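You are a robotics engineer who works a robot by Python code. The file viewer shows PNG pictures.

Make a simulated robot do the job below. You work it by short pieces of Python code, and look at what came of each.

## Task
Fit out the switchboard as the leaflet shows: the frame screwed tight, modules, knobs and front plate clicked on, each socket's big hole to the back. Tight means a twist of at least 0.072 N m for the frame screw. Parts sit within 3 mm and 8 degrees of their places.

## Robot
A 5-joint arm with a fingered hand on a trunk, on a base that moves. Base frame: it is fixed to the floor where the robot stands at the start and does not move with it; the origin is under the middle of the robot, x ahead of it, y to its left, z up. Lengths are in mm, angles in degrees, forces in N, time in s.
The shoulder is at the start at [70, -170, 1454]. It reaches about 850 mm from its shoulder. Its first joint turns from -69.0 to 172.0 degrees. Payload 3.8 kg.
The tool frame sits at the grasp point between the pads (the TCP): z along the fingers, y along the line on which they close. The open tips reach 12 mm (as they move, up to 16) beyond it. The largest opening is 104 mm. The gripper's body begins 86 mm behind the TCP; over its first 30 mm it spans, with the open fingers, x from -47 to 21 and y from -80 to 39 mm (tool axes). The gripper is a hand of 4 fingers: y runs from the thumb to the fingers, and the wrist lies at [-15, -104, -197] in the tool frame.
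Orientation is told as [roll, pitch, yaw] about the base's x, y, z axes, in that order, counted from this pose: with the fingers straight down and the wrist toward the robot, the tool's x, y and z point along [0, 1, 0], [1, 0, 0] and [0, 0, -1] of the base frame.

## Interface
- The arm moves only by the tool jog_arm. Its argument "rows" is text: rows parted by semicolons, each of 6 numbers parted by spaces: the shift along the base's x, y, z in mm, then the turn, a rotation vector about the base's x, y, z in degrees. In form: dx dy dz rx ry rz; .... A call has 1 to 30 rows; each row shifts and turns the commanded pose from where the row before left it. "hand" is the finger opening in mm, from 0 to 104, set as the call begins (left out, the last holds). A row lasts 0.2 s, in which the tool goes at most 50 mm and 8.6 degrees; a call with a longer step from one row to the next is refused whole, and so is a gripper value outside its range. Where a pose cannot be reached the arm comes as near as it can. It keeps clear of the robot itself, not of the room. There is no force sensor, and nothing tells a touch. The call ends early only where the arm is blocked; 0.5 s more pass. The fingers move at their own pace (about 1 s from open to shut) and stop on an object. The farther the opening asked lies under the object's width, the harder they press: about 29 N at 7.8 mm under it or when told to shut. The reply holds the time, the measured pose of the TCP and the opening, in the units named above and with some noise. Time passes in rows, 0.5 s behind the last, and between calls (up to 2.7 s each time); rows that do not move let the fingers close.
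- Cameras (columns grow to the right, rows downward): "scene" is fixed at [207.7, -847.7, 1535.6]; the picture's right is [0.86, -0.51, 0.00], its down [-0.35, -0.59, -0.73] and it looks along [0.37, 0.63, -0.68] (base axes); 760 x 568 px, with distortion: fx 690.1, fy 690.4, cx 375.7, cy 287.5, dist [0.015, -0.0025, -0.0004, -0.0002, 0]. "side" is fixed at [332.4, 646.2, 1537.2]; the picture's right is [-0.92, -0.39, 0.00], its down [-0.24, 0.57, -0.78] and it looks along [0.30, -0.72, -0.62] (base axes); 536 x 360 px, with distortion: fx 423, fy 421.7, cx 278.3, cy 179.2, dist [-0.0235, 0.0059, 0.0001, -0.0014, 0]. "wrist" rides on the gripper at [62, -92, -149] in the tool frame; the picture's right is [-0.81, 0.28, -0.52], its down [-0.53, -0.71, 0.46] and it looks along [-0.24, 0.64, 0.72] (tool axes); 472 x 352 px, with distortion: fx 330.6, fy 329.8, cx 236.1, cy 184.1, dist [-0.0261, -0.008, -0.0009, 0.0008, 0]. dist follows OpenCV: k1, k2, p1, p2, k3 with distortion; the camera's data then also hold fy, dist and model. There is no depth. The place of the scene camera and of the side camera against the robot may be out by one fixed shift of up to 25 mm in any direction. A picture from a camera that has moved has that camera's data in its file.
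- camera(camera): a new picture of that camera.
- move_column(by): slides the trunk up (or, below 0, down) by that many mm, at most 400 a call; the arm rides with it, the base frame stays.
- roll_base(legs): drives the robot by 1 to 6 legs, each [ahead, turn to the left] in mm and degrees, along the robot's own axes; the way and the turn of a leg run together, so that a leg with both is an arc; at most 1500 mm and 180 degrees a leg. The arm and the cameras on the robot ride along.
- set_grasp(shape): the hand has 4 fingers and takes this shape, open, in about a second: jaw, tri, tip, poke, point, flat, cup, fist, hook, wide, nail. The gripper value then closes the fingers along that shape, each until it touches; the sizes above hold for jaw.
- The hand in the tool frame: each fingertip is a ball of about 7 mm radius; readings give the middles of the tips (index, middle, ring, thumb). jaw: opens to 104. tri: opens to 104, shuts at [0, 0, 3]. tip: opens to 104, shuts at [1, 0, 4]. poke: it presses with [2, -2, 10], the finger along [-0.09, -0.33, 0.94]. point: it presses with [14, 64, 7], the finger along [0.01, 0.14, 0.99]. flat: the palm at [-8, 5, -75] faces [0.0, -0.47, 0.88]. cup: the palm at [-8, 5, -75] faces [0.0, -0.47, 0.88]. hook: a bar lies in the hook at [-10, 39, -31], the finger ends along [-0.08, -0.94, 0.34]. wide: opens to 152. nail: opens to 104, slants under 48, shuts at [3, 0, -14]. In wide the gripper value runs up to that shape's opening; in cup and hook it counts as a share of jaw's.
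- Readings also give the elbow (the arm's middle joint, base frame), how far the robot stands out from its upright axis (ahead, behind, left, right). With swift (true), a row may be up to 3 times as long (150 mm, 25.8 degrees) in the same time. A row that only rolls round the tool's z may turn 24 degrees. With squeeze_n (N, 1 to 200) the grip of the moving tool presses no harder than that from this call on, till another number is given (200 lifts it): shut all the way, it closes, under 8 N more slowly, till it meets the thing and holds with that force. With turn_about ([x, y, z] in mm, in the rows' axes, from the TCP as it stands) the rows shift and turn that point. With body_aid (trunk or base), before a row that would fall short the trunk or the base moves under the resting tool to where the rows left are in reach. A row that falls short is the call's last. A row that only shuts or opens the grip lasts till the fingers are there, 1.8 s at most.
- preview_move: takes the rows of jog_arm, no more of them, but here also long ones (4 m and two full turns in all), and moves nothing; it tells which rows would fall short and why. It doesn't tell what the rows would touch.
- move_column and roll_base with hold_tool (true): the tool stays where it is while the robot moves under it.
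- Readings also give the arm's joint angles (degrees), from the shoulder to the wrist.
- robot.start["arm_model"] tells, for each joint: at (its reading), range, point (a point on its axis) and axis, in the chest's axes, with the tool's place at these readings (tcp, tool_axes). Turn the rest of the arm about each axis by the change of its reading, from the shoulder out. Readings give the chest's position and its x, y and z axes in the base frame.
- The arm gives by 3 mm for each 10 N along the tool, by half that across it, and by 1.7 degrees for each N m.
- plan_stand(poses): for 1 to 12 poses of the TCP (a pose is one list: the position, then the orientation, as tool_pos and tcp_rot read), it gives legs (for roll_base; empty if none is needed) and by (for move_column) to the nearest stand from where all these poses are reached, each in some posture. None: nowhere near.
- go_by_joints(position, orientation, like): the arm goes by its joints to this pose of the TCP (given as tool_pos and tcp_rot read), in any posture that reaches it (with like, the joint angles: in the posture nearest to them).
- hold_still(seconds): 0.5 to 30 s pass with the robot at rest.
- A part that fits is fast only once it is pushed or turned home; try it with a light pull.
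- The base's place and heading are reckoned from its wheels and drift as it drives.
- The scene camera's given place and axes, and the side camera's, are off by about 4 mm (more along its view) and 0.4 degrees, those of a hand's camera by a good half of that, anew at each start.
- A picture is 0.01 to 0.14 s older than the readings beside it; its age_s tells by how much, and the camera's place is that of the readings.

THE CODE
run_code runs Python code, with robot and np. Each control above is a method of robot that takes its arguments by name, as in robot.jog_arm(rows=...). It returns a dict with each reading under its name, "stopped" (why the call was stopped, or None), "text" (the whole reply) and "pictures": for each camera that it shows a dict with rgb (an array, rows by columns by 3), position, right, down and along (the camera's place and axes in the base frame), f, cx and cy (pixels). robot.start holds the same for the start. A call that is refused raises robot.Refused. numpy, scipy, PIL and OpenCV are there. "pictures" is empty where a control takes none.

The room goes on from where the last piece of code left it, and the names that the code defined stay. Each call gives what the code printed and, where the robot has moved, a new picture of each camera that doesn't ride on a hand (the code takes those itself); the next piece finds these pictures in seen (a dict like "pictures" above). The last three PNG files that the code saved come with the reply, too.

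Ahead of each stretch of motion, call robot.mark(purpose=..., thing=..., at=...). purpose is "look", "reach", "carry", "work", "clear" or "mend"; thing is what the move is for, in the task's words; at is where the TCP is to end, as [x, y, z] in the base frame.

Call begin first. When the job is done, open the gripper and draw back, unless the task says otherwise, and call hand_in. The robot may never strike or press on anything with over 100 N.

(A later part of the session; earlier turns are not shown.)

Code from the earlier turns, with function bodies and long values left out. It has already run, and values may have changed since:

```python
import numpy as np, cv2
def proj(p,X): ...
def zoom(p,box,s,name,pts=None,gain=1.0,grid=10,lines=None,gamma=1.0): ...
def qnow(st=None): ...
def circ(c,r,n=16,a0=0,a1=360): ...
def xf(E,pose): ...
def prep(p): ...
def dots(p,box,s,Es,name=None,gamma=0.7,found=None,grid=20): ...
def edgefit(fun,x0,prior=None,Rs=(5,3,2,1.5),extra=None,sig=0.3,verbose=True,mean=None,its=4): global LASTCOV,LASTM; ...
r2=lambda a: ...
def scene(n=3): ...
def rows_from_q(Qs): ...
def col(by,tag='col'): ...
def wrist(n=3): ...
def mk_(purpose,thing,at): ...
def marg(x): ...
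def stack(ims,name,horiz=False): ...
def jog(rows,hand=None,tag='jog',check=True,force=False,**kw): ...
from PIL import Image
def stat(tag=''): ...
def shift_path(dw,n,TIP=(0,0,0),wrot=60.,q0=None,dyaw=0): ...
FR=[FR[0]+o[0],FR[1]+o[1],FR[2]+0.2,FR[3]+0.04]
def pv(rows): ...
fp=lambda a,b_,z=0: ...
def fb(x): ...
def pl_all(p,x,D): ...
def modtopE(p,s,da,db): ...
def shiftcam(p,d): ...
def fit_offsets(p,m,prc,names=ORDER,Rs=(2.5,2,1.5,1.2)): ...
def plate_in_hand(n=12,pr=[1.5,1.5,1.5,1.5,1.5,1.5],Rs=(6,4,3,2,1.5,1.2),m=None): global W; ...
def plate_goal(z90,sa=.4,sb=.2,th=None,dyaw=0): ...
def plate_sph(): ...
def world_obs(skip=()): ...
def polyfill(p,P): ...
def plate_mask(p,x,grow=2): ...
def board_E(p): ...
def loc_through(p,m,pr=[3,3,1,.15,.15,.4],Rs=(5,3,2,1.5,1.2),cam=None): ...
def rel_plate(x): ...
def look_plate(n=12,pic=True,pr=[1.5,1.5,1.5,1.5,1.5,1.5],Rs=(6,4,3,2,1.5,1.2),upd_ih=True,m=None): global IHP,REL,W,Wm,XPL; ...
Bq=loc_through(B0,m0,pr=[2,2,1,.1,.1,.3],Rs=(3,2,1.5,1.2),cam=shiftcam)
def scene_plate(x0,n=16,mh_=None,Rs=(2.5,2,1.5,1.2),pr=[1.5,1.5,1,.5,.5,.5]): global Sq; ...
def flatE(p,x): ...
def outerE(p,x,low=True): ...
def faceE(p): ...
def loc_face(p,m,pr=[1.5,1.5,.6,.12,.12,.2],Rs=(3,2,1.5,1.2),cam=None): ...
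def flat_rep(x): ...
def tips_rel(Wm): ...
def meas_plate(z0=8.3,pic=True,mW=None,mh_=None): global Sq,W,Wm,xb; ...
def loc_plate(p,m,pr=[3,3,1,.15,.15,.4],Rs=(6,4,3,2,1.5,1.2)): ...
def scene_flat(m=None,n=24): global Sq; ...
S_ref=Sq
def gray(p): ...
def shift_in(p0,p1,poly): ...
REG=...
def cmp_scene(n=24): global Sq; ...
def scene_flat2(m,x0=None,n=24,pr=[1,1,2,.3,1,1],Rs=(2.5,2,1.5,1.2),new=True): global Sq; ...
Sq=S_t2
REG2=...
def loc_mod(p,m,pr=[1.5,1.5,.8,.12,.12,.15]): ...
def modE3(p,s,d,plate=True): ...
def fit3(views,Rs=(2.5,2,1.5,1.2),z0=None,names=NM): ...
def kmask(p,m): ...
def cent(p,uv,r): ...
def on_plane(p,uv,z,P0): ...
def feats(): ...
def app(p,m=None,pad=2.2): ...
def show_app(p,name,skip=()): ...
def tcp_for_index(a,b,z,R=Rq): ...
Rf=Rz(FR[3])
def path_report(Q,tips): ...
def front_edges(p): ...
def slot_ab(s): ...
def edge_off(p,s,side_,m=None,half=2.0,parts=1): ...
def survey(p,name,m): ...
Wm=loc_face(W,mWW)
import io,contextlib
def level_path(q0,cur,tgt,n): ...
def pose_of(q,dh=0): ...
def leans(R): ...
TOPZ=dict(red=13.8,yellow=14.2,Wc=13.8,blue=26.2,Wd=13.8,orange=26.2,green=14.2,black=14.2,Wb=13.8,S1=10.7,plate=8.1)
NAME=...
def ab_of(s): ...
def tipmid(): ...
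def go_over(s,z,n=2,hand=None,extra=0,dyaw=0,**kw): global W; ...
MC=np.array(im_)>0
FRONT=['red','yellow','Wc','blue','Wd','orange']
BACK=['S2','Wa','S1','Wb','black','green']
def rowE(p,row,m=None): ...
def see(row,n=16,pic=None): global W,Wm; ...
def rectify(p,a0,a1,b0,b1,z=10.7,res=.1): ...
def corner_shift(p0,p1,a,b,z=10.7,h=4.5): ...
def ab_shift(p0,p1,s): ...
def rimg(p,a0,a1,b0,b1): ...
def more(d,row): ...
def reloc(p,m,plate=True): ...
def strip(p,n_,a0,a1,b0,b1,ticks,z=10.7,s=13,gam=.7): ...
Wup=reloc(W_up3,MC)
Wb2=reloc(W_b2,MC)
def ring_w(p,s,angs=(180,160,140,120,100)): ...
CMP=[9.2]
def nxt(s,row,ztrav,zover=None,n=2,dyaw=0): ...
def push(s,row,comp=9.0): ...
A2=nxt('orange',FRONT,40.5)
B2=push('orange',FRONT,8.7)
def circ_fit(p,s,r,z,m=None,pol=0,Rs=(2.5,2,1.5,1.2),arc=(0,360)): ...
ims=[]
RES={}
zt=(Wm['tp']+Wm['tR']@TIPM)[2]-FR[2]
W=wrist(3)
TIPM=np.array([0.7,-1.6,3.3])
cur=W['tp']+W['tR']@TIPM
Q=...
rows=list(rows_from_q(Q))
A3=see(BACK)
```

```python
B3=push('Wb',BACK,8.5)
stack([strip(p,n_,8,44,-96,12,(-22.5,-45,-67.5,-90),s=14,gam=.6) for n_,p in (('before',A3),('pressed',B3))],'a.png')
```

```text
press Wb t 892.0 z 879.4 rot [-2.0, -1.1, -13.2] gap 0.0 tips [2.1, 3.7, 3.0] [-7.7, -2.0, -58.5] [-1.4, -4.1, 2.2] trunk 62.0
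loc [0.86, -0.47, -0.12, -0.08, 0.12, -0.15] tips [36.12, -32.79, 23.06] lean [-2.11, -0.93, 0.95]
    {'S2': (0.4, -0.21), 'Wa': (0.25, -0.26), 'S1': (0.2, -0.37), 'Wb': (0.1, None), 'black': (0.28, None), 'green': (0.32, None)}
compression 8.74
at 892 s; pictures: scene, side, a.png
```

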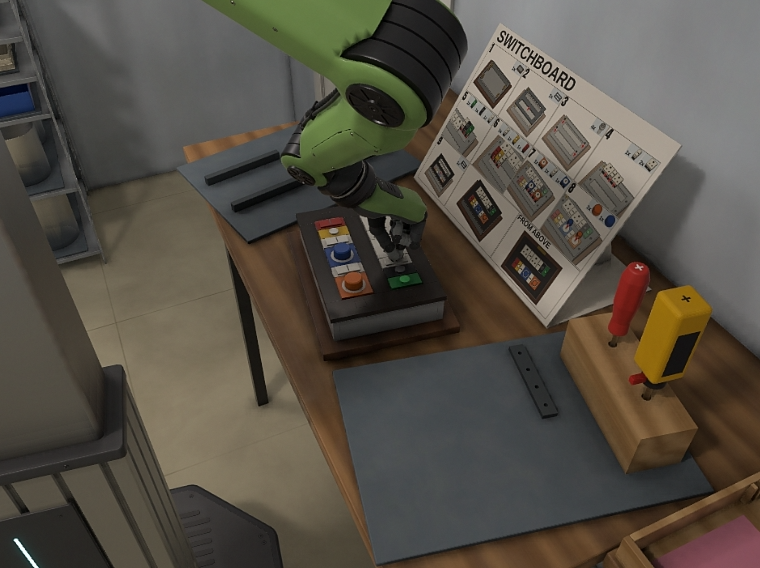

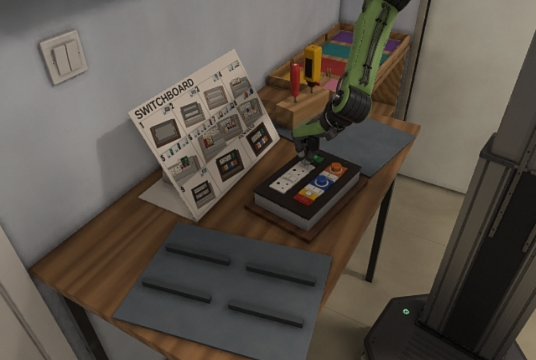

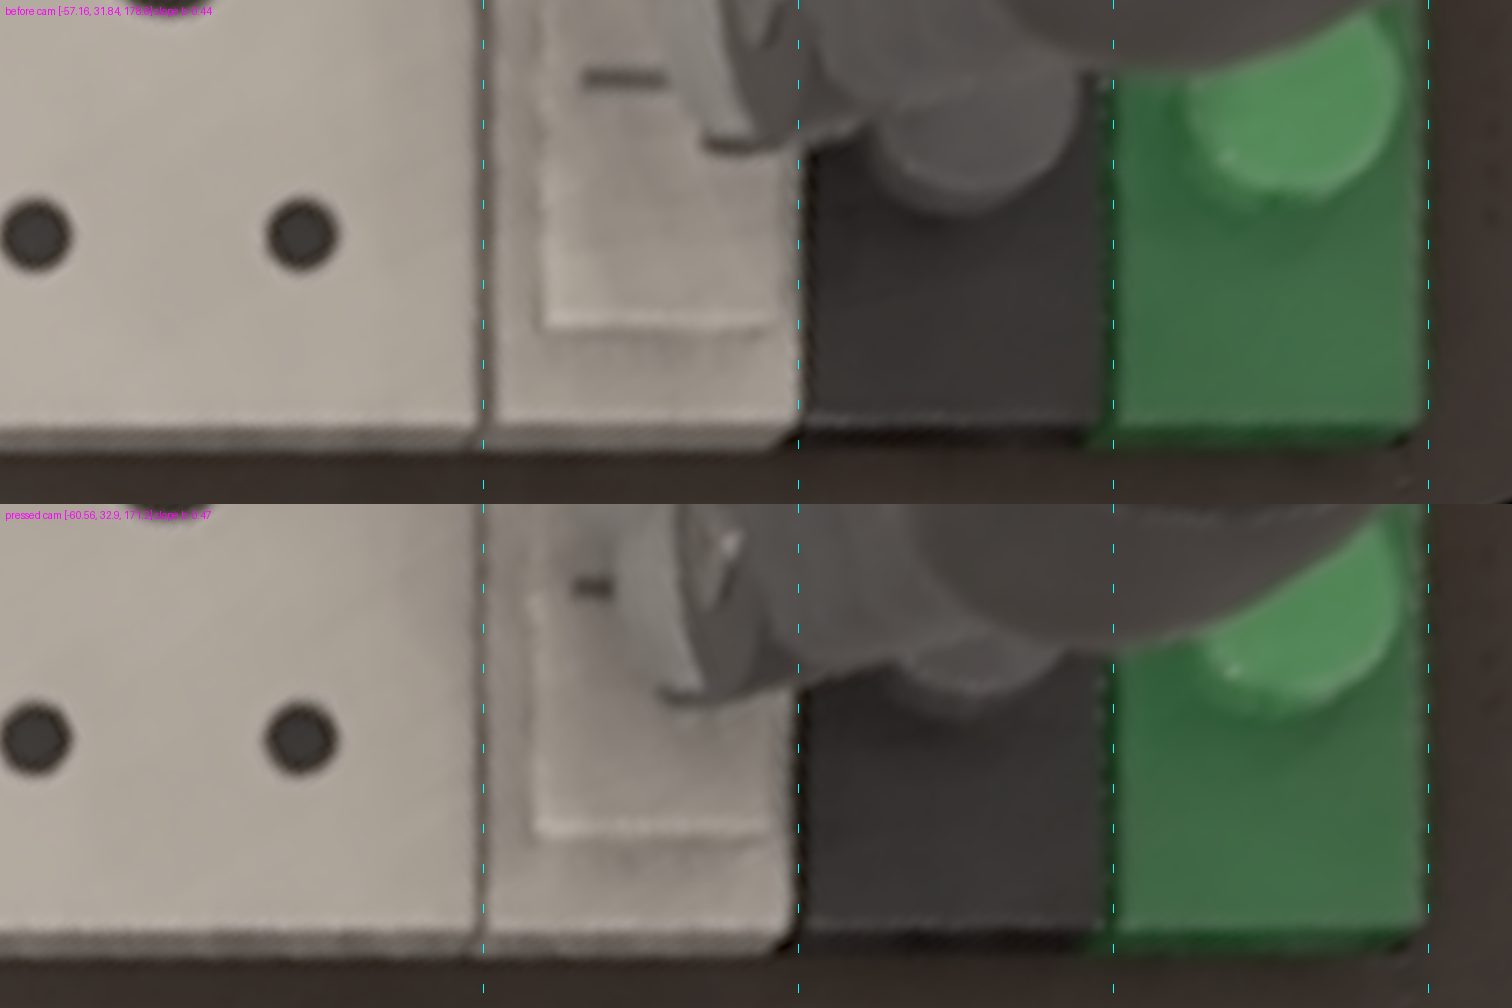

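```python
import inspect
print(TOPZ, TIPM, FRONT, BACK, CMP)
stat()
```

```text
{'red': 13.8, 'yellow': 14.2, 'Wc': 13.8, 'blue': 26.2, 'Wd': 13.8, 'orange': 26.2, 'green': 14.2, 'black': 14.2, 'Wb': 13.8, 'S1': 10.7, 'plate': 8.1} [ 0.7 -1.6  3.3] ['red', 'yellow', 'Wc', 'blue', 'Wd', 'orange'] ['S2', 'Wa', 'S1', 'Wb', 'black', 'green'] [np.float64(8.737150262176918)]
 t 892.0 z 879.4 rot [-2.0, -1.1, -13.2] gap 0.0 tips [2.1, 3.7, 3.0] [-7.7, -2.0, -58.5] [-1.4, -4.1, 2.2] trunk 62.0
at 892 s; pictures: none, as the robot has not moved
```

```python
print(NAME, ab_of('plate'))
Wx=nxt('plate',BACK,30)
Image.fromarray(np.clip(W['rgb'],0,255).astype(np.uint8)).resize((472*3,352*3),Image.BICUBIC).save('a.png')
```

```text
{'red': 'red switch', 'yellow': 'yellow lamp module', 'Wc': 'white switch', 'blue': 'blue dimmer and its knob', 'Wd': 'white switch', 'orange': 'orange dimmer and its knob', 'green': 'green module', 'black': 'black module', 'Wb': 'white switch', 'S1': 'middle socket', 'plate': 'front plate'} [0. 0.]
over plate t 894.1 z 888.0 rot [-2.6, 1.1, -13.2] gap 0.0 tips [1.7, 3.3, 4.3] [-7.7, -3.2, -55.1] [-1.8, -5.8, 3.1] trunk 46.0
loc [0.8, 0.51, 0.06, -0.09, 0.14, -0.2] tips [0.28, -0.25, 30.97] lean [-2.71, 1.24, 0.95]
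    {'S2': (0.36, -0.24), 'Wa': (0.22, -0.31), 'green': (0.28, None)}
at 894 s; pictures: scene, side, a.png
```

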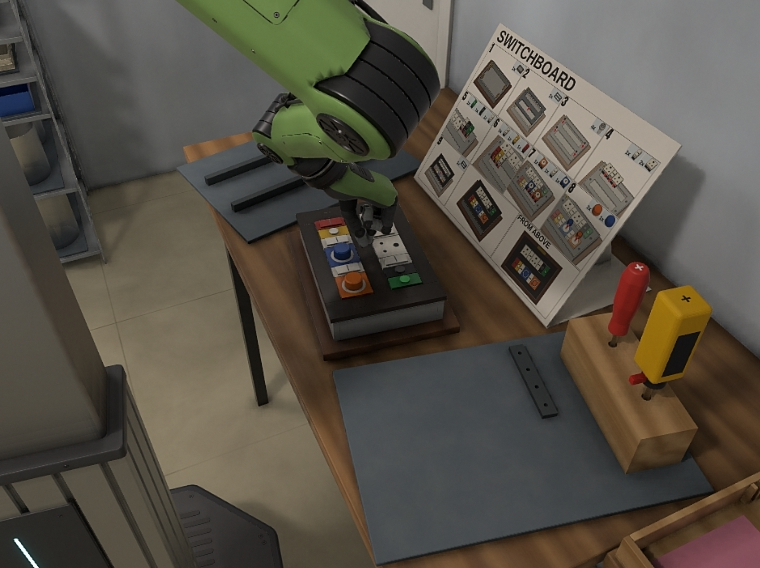

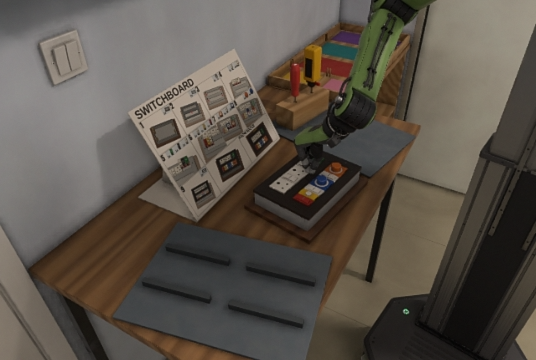

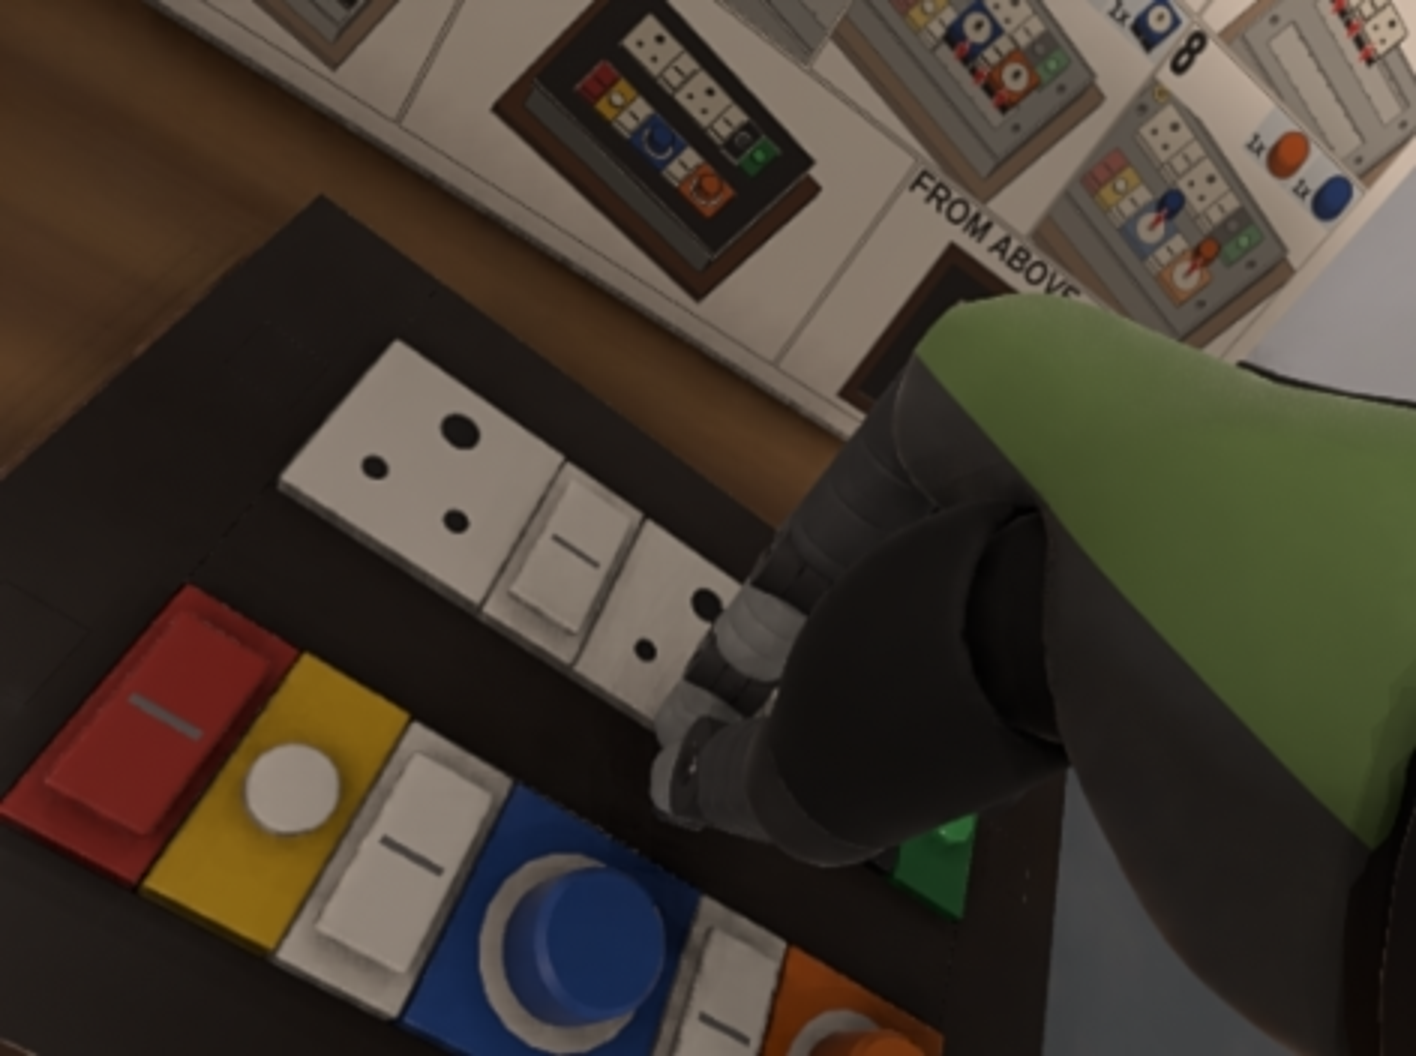

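```python
print(REG); print(REG2)
cmp_scene(32)
print({k:r2(shift_in(S_ref,Sq,v)) for k,v in REG2.items()})
def crop(p,box,s,g=1.0):
    a=np.clip(p['rgb'],0,255)/255.; a=(a**g*255).astype(np.uint8)
    return Image.fromarray(a).crop(box).resize(((box[2]-box[0])*s,(box[3]-box[1])*s),Image.LANCZOS)
box=(355,215,440,300)
im=Image.new('RGB',(85*10*2,85*10)); im.paste(crop(S_ref,box,10,.7),(0,0)); im.paste(crop(Sq,box,10,.7),(850,0)); im.save('a.png')
```

```text
{'S2 holes': [(366, 212), (388, 211), (391, 226), (370, 228)], 'plate far corner': [(380, 192), (400, 190), (404, 204), (382, 203)], 'plate near corner': [(324, 312), (345, 312), (345, 326), (327, 326)], 'orange': [(338, 268), (368, 268), (370, 294), (342, 296)], 'wood corner': [(318, 345), (340, 345), (340, 364), (320, 364)], 'leaflet': [(470, 190), (520, 190), (520, 240), (470, 240)]}
{'near back corner': [(435, 288), (452, 288), (452, 303), (436, 305)], 'near edge mid': [(370, 303), (400, 298), (401, 310), (371, 316)], 'front edge mid': [(306, 255), (316, 255), (322, 280), (313, 280)], 'back edge mid': [(410, 235), (420, 232), (432, 258), (423, 262)], 'red': [(334, 224), (346, 219), (349, 228), (338, 232)], 'yellow': [(324, 232), (342, 226), (345, 234), (326, 238)], 'S1': [(376, 238), (402, 237), (406, 252), (380, 254)], 'green': [(393, 274), (415, 271), (418, 281), (396, 285)]}
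{'S2 holes': [1.74, 1.79], 'plate far corner': [7.2, -1.99], 'plate near corner': [-0.06, -1.16], 'orange': [-0.41, 0.21], 'wood corner': [-0.39, 0.02], 'leaflet': [-0.12, -0.06]}
{'near back corner': [-0.41, -0.26], 'near edge mid': [25.16, 0.98], 'front edge mid': [2.22, 7.53], 'back edge mid': [-0.47, -0.07], 'red': [-0.67, 0.04], 'yellow': [-0.44, -0.01], 'S1': [-0.32, 0.02], 'green': [-0.15, -0.11]}
at 894 s; pictures: a.png
```

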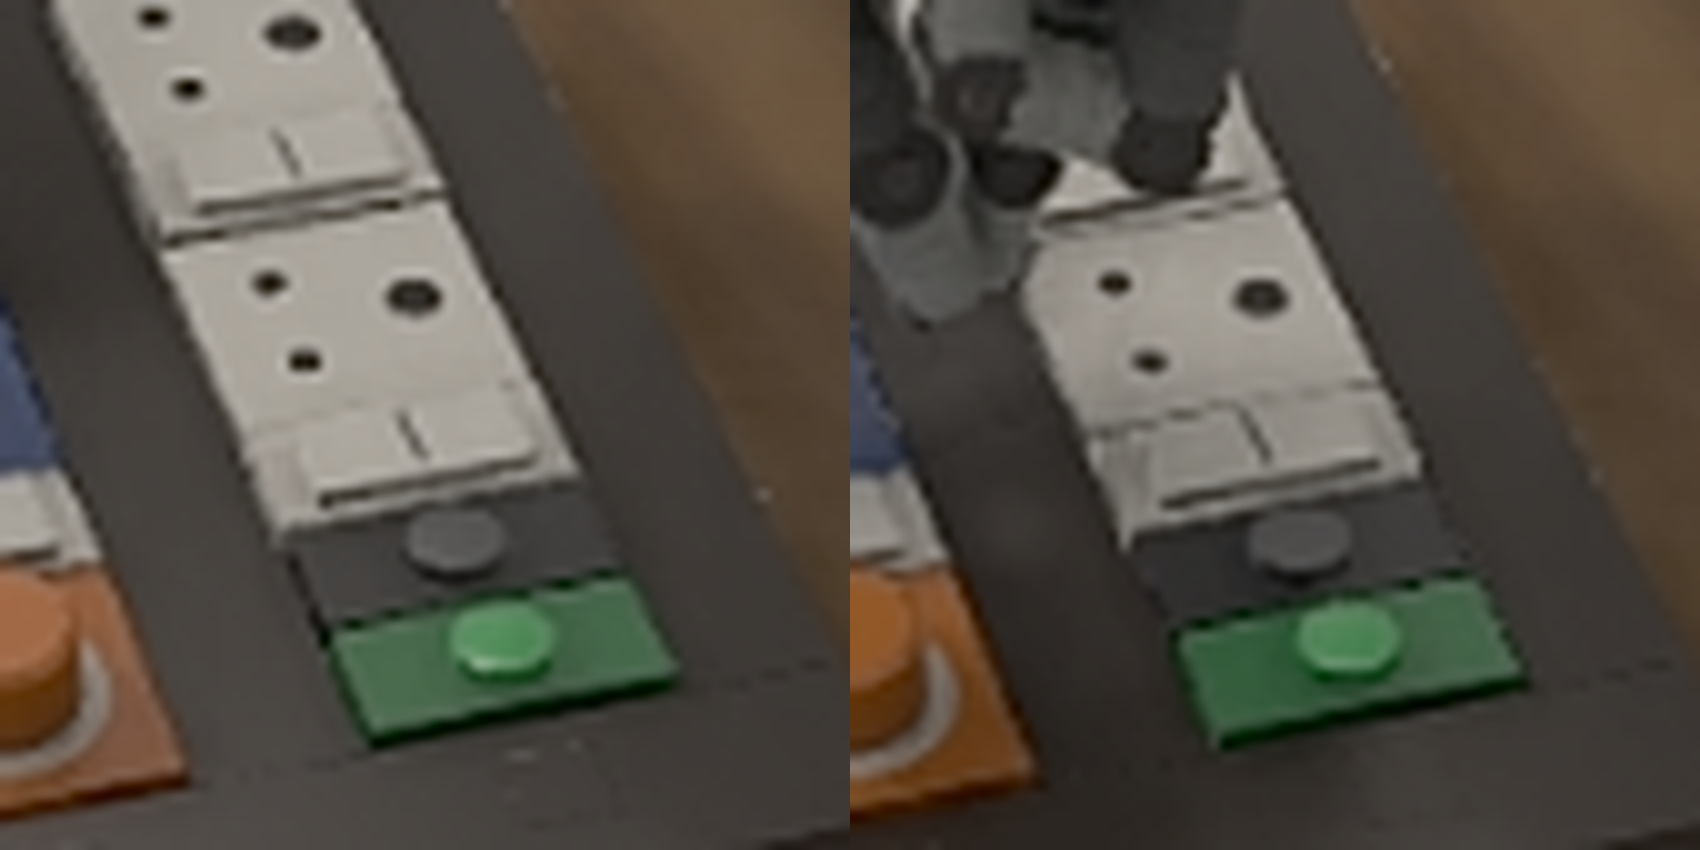

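```python
meas_plate(mW=MC)
print({s:r2(ab_of(s)) for s in BACK})
```

```text
fit [(194, 181)]
loc [0.79, 0.53, 0.07, -0.17, 0.1, -0.23] sd [0.04, 0.04, 0.08, 0.06, 0.05, 0.03]
tcp [1.58, 0.02, 34.64]
index [1.7, 3.3, 4.3] [4.77, 1.56, 30.2]
middle [-7.7, -3.2, -55.1] [-0.38, -5.04, 90.11]
thumb [-1.8, -5.8, 3.1] [-4.25, -2.02, 31.76]
fit [(208, 167)]
plate a,b,top [-0.42, -0.02, 7.94] yaw 0.1 corner tops {'BL': 7.92, 'BR': 7.77, 'FL': 8.11, 'FRt': 7.96}
fit [(57, 57)]
plate a,b,top [0.22, 0.12, 8.03] yaw 0.03 corner tops {'BL': 7.82, 'BR': 8.48, 'FL': 7.57, 'FRt': 8.23}
fit [(56, 56), (208, 165)]
plate a,b,top [-0.49, -0.2, 8.32] yaw 0.07 corner tops {'BL': 8.8, 'BR': 8.24, 'FL': 8.4, 'FRt': 7.83}
{'S2': [36.0, 67.5], 'Wa': [36.0, 33.75], 'S1': [36.0, -0.0], 'Wb': [36.0, -33.75], 'black': [36.0, -56.25], 'green': [36.0, -78.75]}
at 894 s; pictures: a.png, b.png
```

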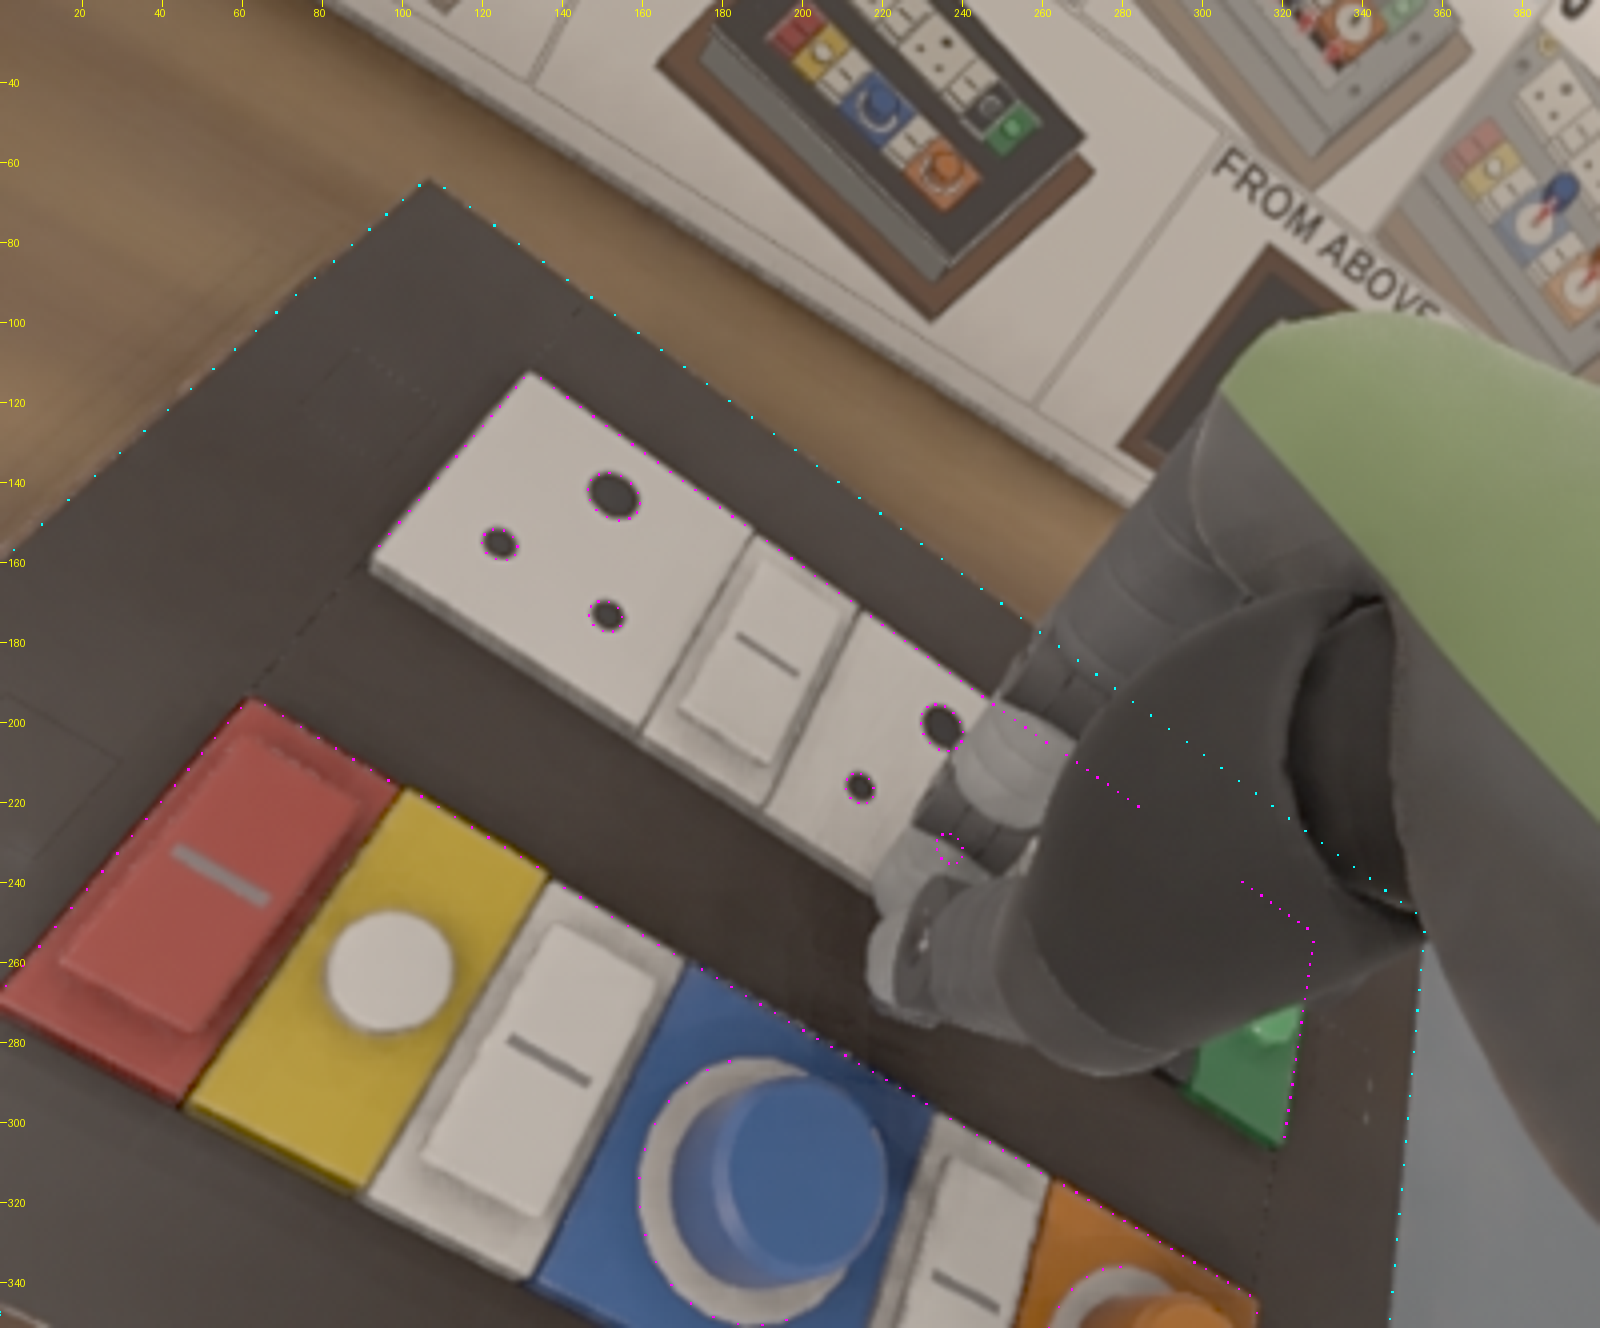

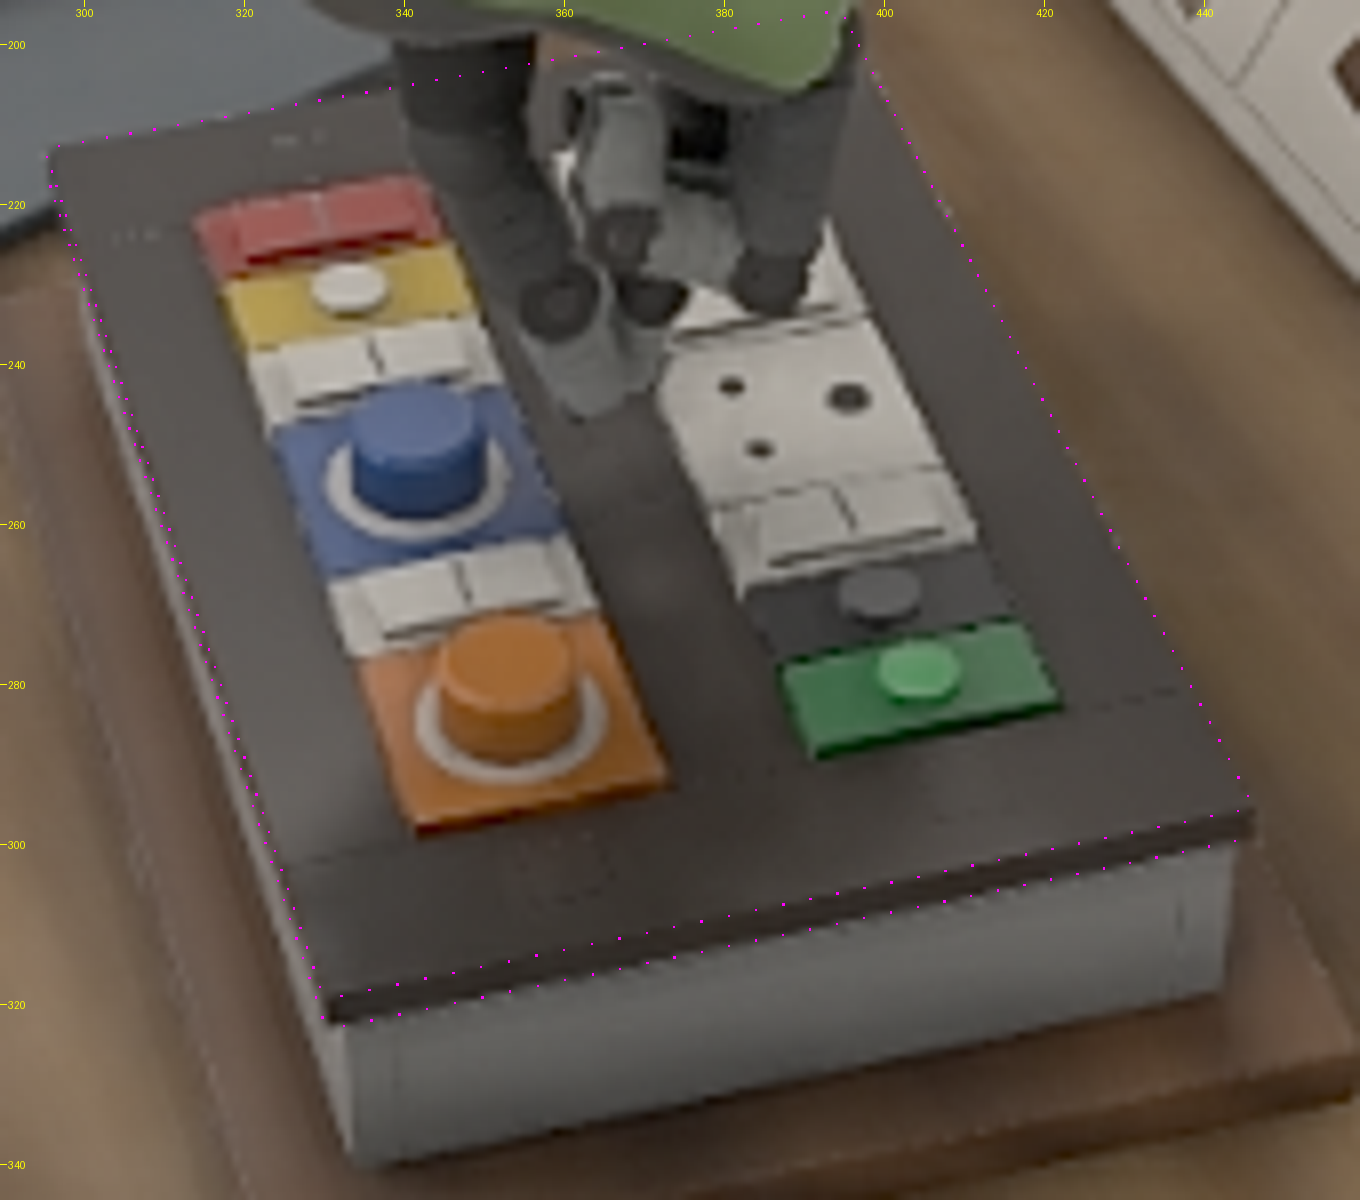

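```python
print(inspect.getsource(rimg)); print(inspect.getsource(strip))
print({s:r2(ab_of(s)) for s in FRONT})
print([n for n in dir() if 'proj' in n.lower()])
```

```text
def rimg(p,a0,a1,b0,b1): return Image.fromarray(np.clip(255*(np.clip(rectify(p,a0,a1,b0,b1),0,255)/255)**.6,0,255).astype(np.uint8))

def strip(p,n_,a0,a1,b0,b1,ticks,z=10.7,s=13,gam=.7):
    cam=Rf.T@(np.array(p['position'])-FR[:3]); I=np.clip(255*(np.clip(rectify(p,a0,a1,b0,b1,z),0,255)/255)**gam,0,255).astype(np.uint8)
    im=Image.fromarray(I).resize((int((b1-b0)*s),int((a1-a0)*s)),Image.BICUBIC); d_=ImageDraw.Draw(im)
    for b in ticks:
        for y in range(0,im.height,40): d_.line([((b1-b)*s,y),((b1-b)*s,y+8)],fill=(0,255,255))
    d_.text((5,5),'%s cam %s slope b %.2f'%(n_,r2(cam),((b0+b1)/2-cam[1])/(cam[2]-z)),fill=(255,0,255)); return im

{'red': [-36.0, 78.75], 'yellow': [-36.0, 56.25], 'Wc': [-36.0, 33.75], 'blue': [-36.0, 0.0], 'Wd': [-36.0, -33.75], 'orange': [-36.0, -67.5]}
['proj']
at 894 s; pictures: none, as the robot has not moved
```

```python
Sx=scene(64); prep(Sx); Sq=dict(Sx)
for k in ('position','right','down','along'): Sq[k]=Bq[k]
from scipy.ndimage import map_coordinates
def prof(p,a0,a1,bs,z=10.7):
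    out=[]
    for b in bs:
        P=np.array([fp(a,b,z) for a in np.linspace(a0,a1,25)]); uv=proj(p,P)
        out.append([map_coordinates(np.asarray(p['rgb'],float)[...,c],[uv[:,1],uv[:,0]],order=3).mean() for c in range(3)])
    return np.array(out)
bs=np.arange(-100,-10,.25)
import PIL.ImageDraw as ID
im=Image.new('RGB',(1500,1000),'white'); d=ID.Draw(im)
def pl(y,col_,y0):
    d.line([((b+100)*16,y0-v*1.8) for b,v in zip(bs,y)],fill=col_,width=2)
PB=(prof(Sq,22,27,bs)+prof(Sq,45,50,bs))/2; PB0=(prof(S_ref,22,27,bs)+prof(S_ref,45,50,bs))/2
PF=(prof(Sq,-50,-45,bs)+prof(Sq,-27,-22,bs))/2
for c,cn in enumerate(['red','green','blue']):
    pl(PB[:,c],cn,480); pl(PF[:,c],cn,980)
pl(PB0[:,2],'gray',480)
for b in (-90,-67.5,-45,-22.5): d.line([((b+100)*16,0),((b+100)*16,1000)],fill='black')
im.save('a.png')
```

```text
at 894 s; pictures: a.png
```

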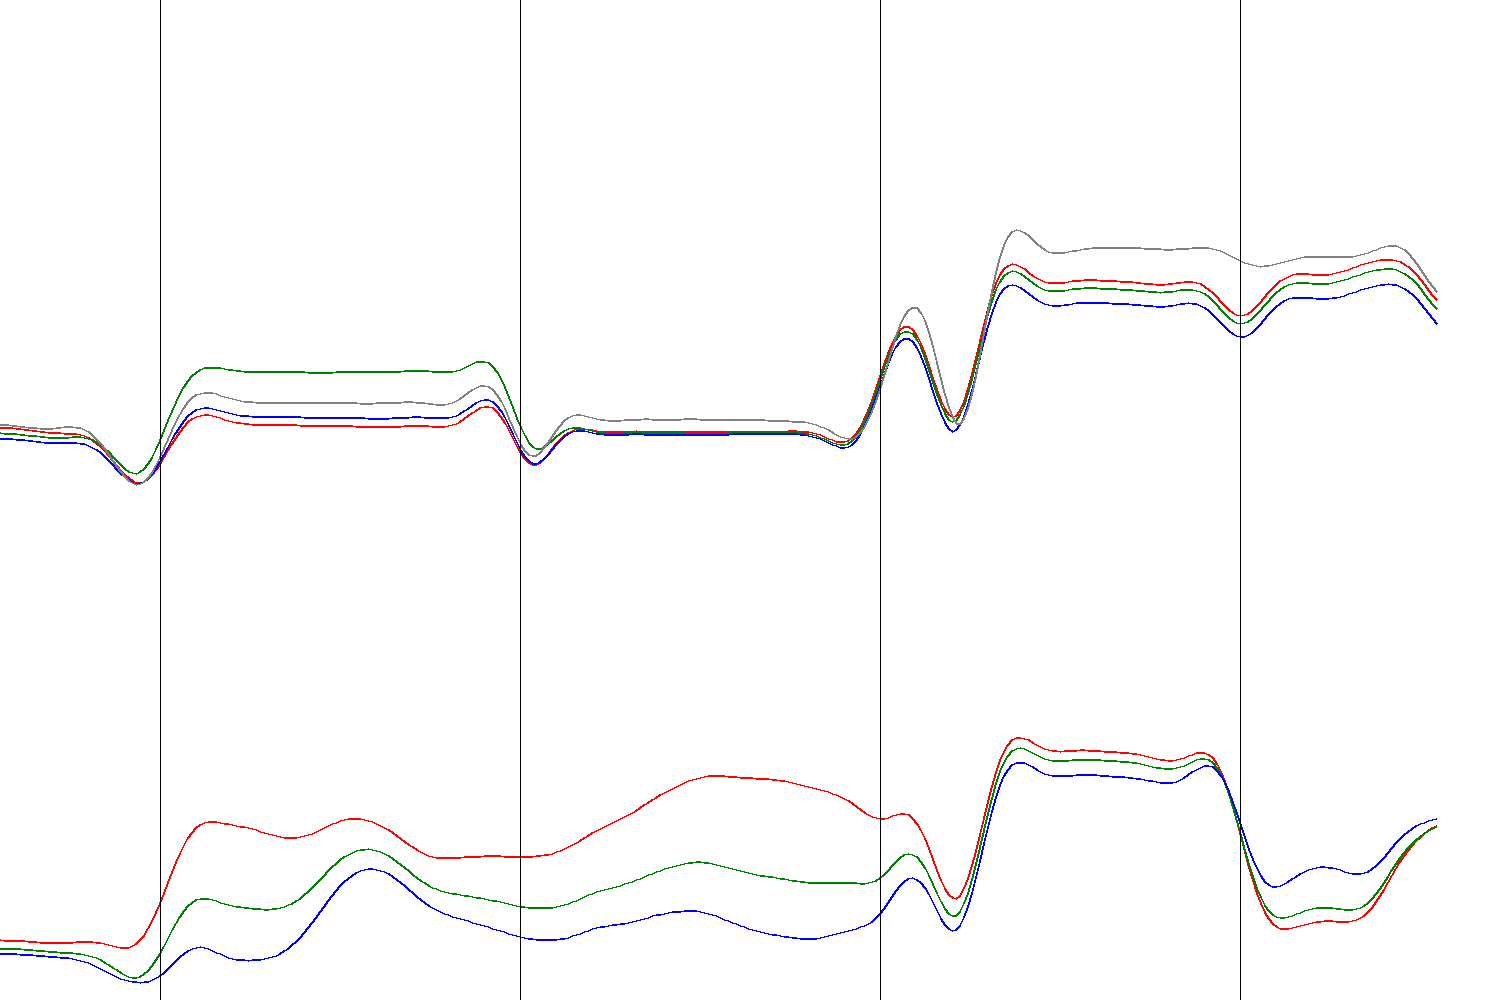

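```python
robot.mark(**mk_('work','middle socket (press it fully home)',fp(*ab_of('S1'),TOPZ['S1']+11.5)))
go_over('S1',26); see(BACK); Wb0=Wm
rimg(Wm,5,65,-100,100).save('a.png')
```

```text
over S1 t 895.3 z 882.9 rot [-1.8, -1.1, -12.9] gap 0.0 tips [1.7, 3.3, 4.3] [-7.7, -3.2, -55.1] [-4.0, -4.0, 2.4] trunk 46.0
loc [1.12, -0.4, 0.29, -0.07, 0.17, -0.13] tips [39.11, -2.1, 26.36] lean [-1.91, -0.97, 1.34]
    {'S2': (0.41, -0.2), 'Wa': (0.28, -0.25), 'S1': (0.19, None), 'Wb': (0.22, None), 'black': (0.36, None), 'green': (None, -0.07)}
at 897 s; pictures: scene, side, a.png
```

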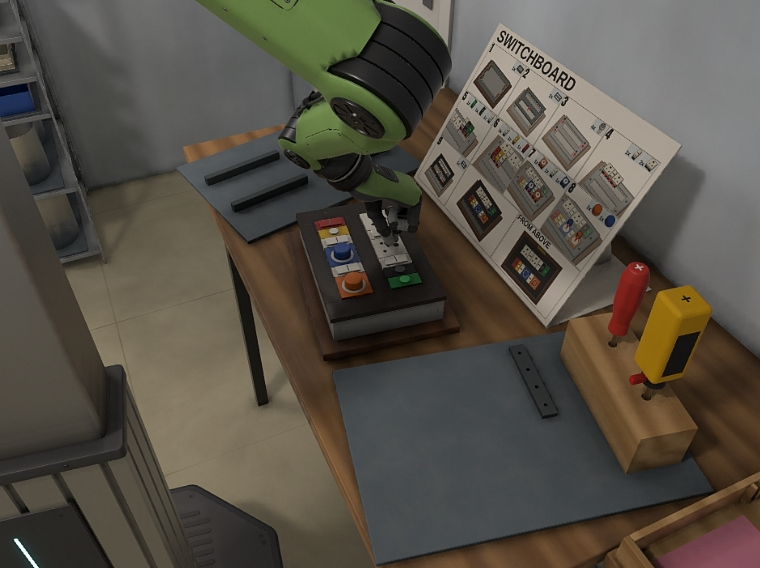

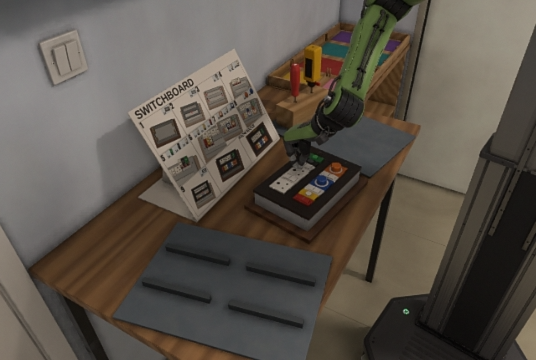

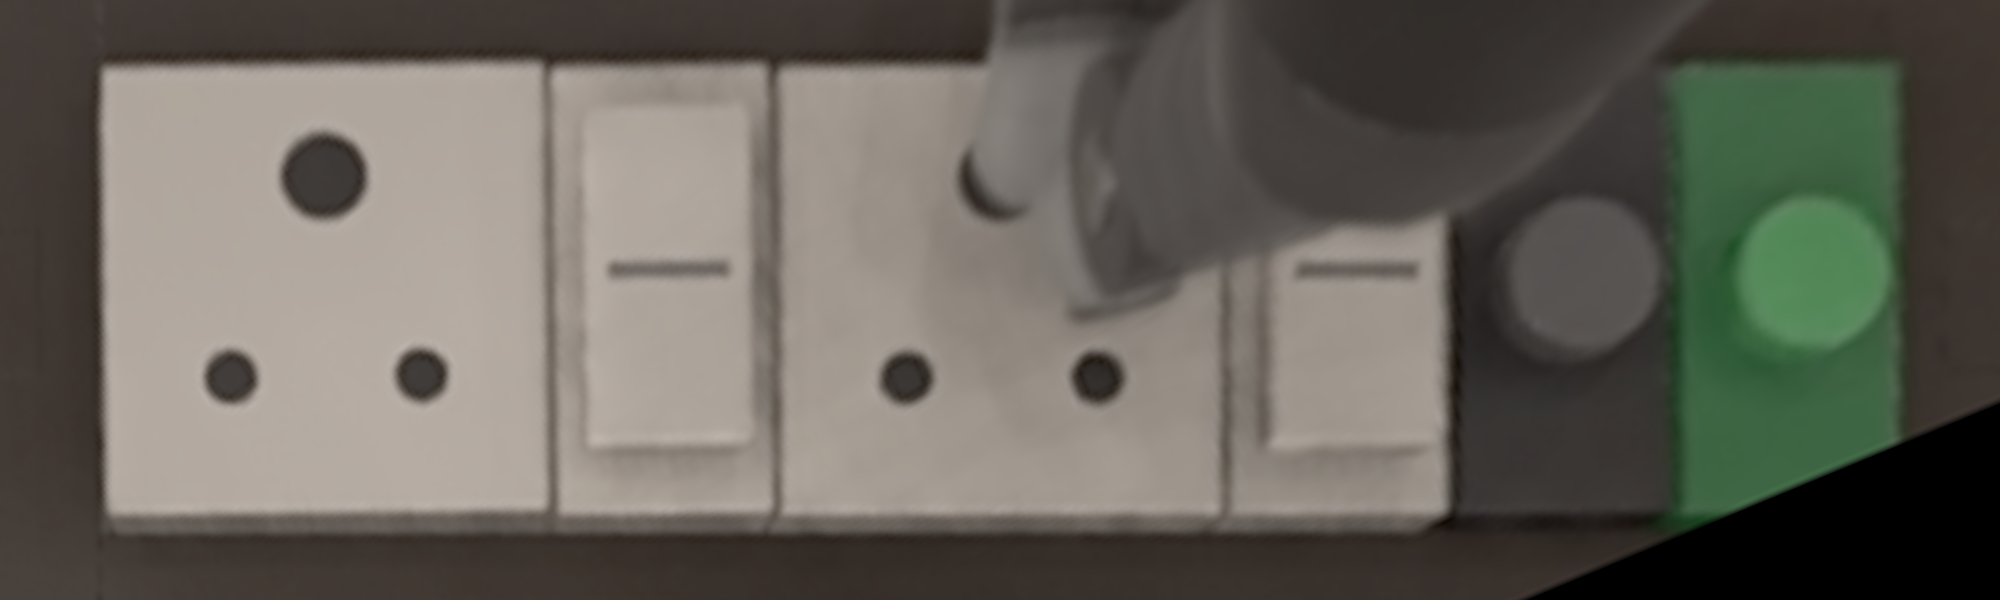

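```python
push('S1',BACK,8.7); im1=rimg(Wm,5,65,-100,100)
nxt('black',BACK,28); im2=rimg(Wm,5,65,-100,100); Wk0=Wm
im=Image.new('RGB',(2000,1200)); im.paste(im1,(0,0)); im.paste(im2,(0,600)); im.save('a.png')
Sk0=scene(48); prep(Sk0)
for k in ('position','right','down','along'): Sk0[k]=Bq[k]
```

```text
press S1 t 898.3 z 875.6 rot [-1.7, -1.8, -13.0] gap 0.0 tips [1.7, 3.3, 4.3] [-7.7, -3.2, -55.1] [-6.2, -2.8, 2.6] trunk 62.0
loc [0.48, -0.18, -0.02, -0.07, 0.19, -0.06] tips [38.05, -2.87, 19.25] lean [-1.78, -1.59, 1.24]
    {'S2': (0.41, -0.2), 'Wa': (0.29, -0.25), 'S1': (0.19, None), 'Wb': (0.18, None), 'black': (0.36, None), 'green': (None, -0.05)}
compression 8.97
over black t 900.9 z 886.9 rot [-2.5, 0.1, -13.4] gap 0.0 tips [2.9, -1.9, 1.6] [-9.5, -4.3, -47.3] [-5.8, -4.6, 2.8] trunk 44.0
loc [0.57, -0.42, -0.91, -0.05, 0.09, -0.19] tips [36.67, -57.06, 30.24] lean [-2.55, 0.21, 0.7]
    {'S2': (None, -0.23), 'Wa': (0.27, -0.29), 'S1': (0.2, -0.45), 'Wb': (0.16, -0.36), 'black': (0.17, None), 'green': (0.23, None)}
at 915 s; pictures: scene, side, a.png
```

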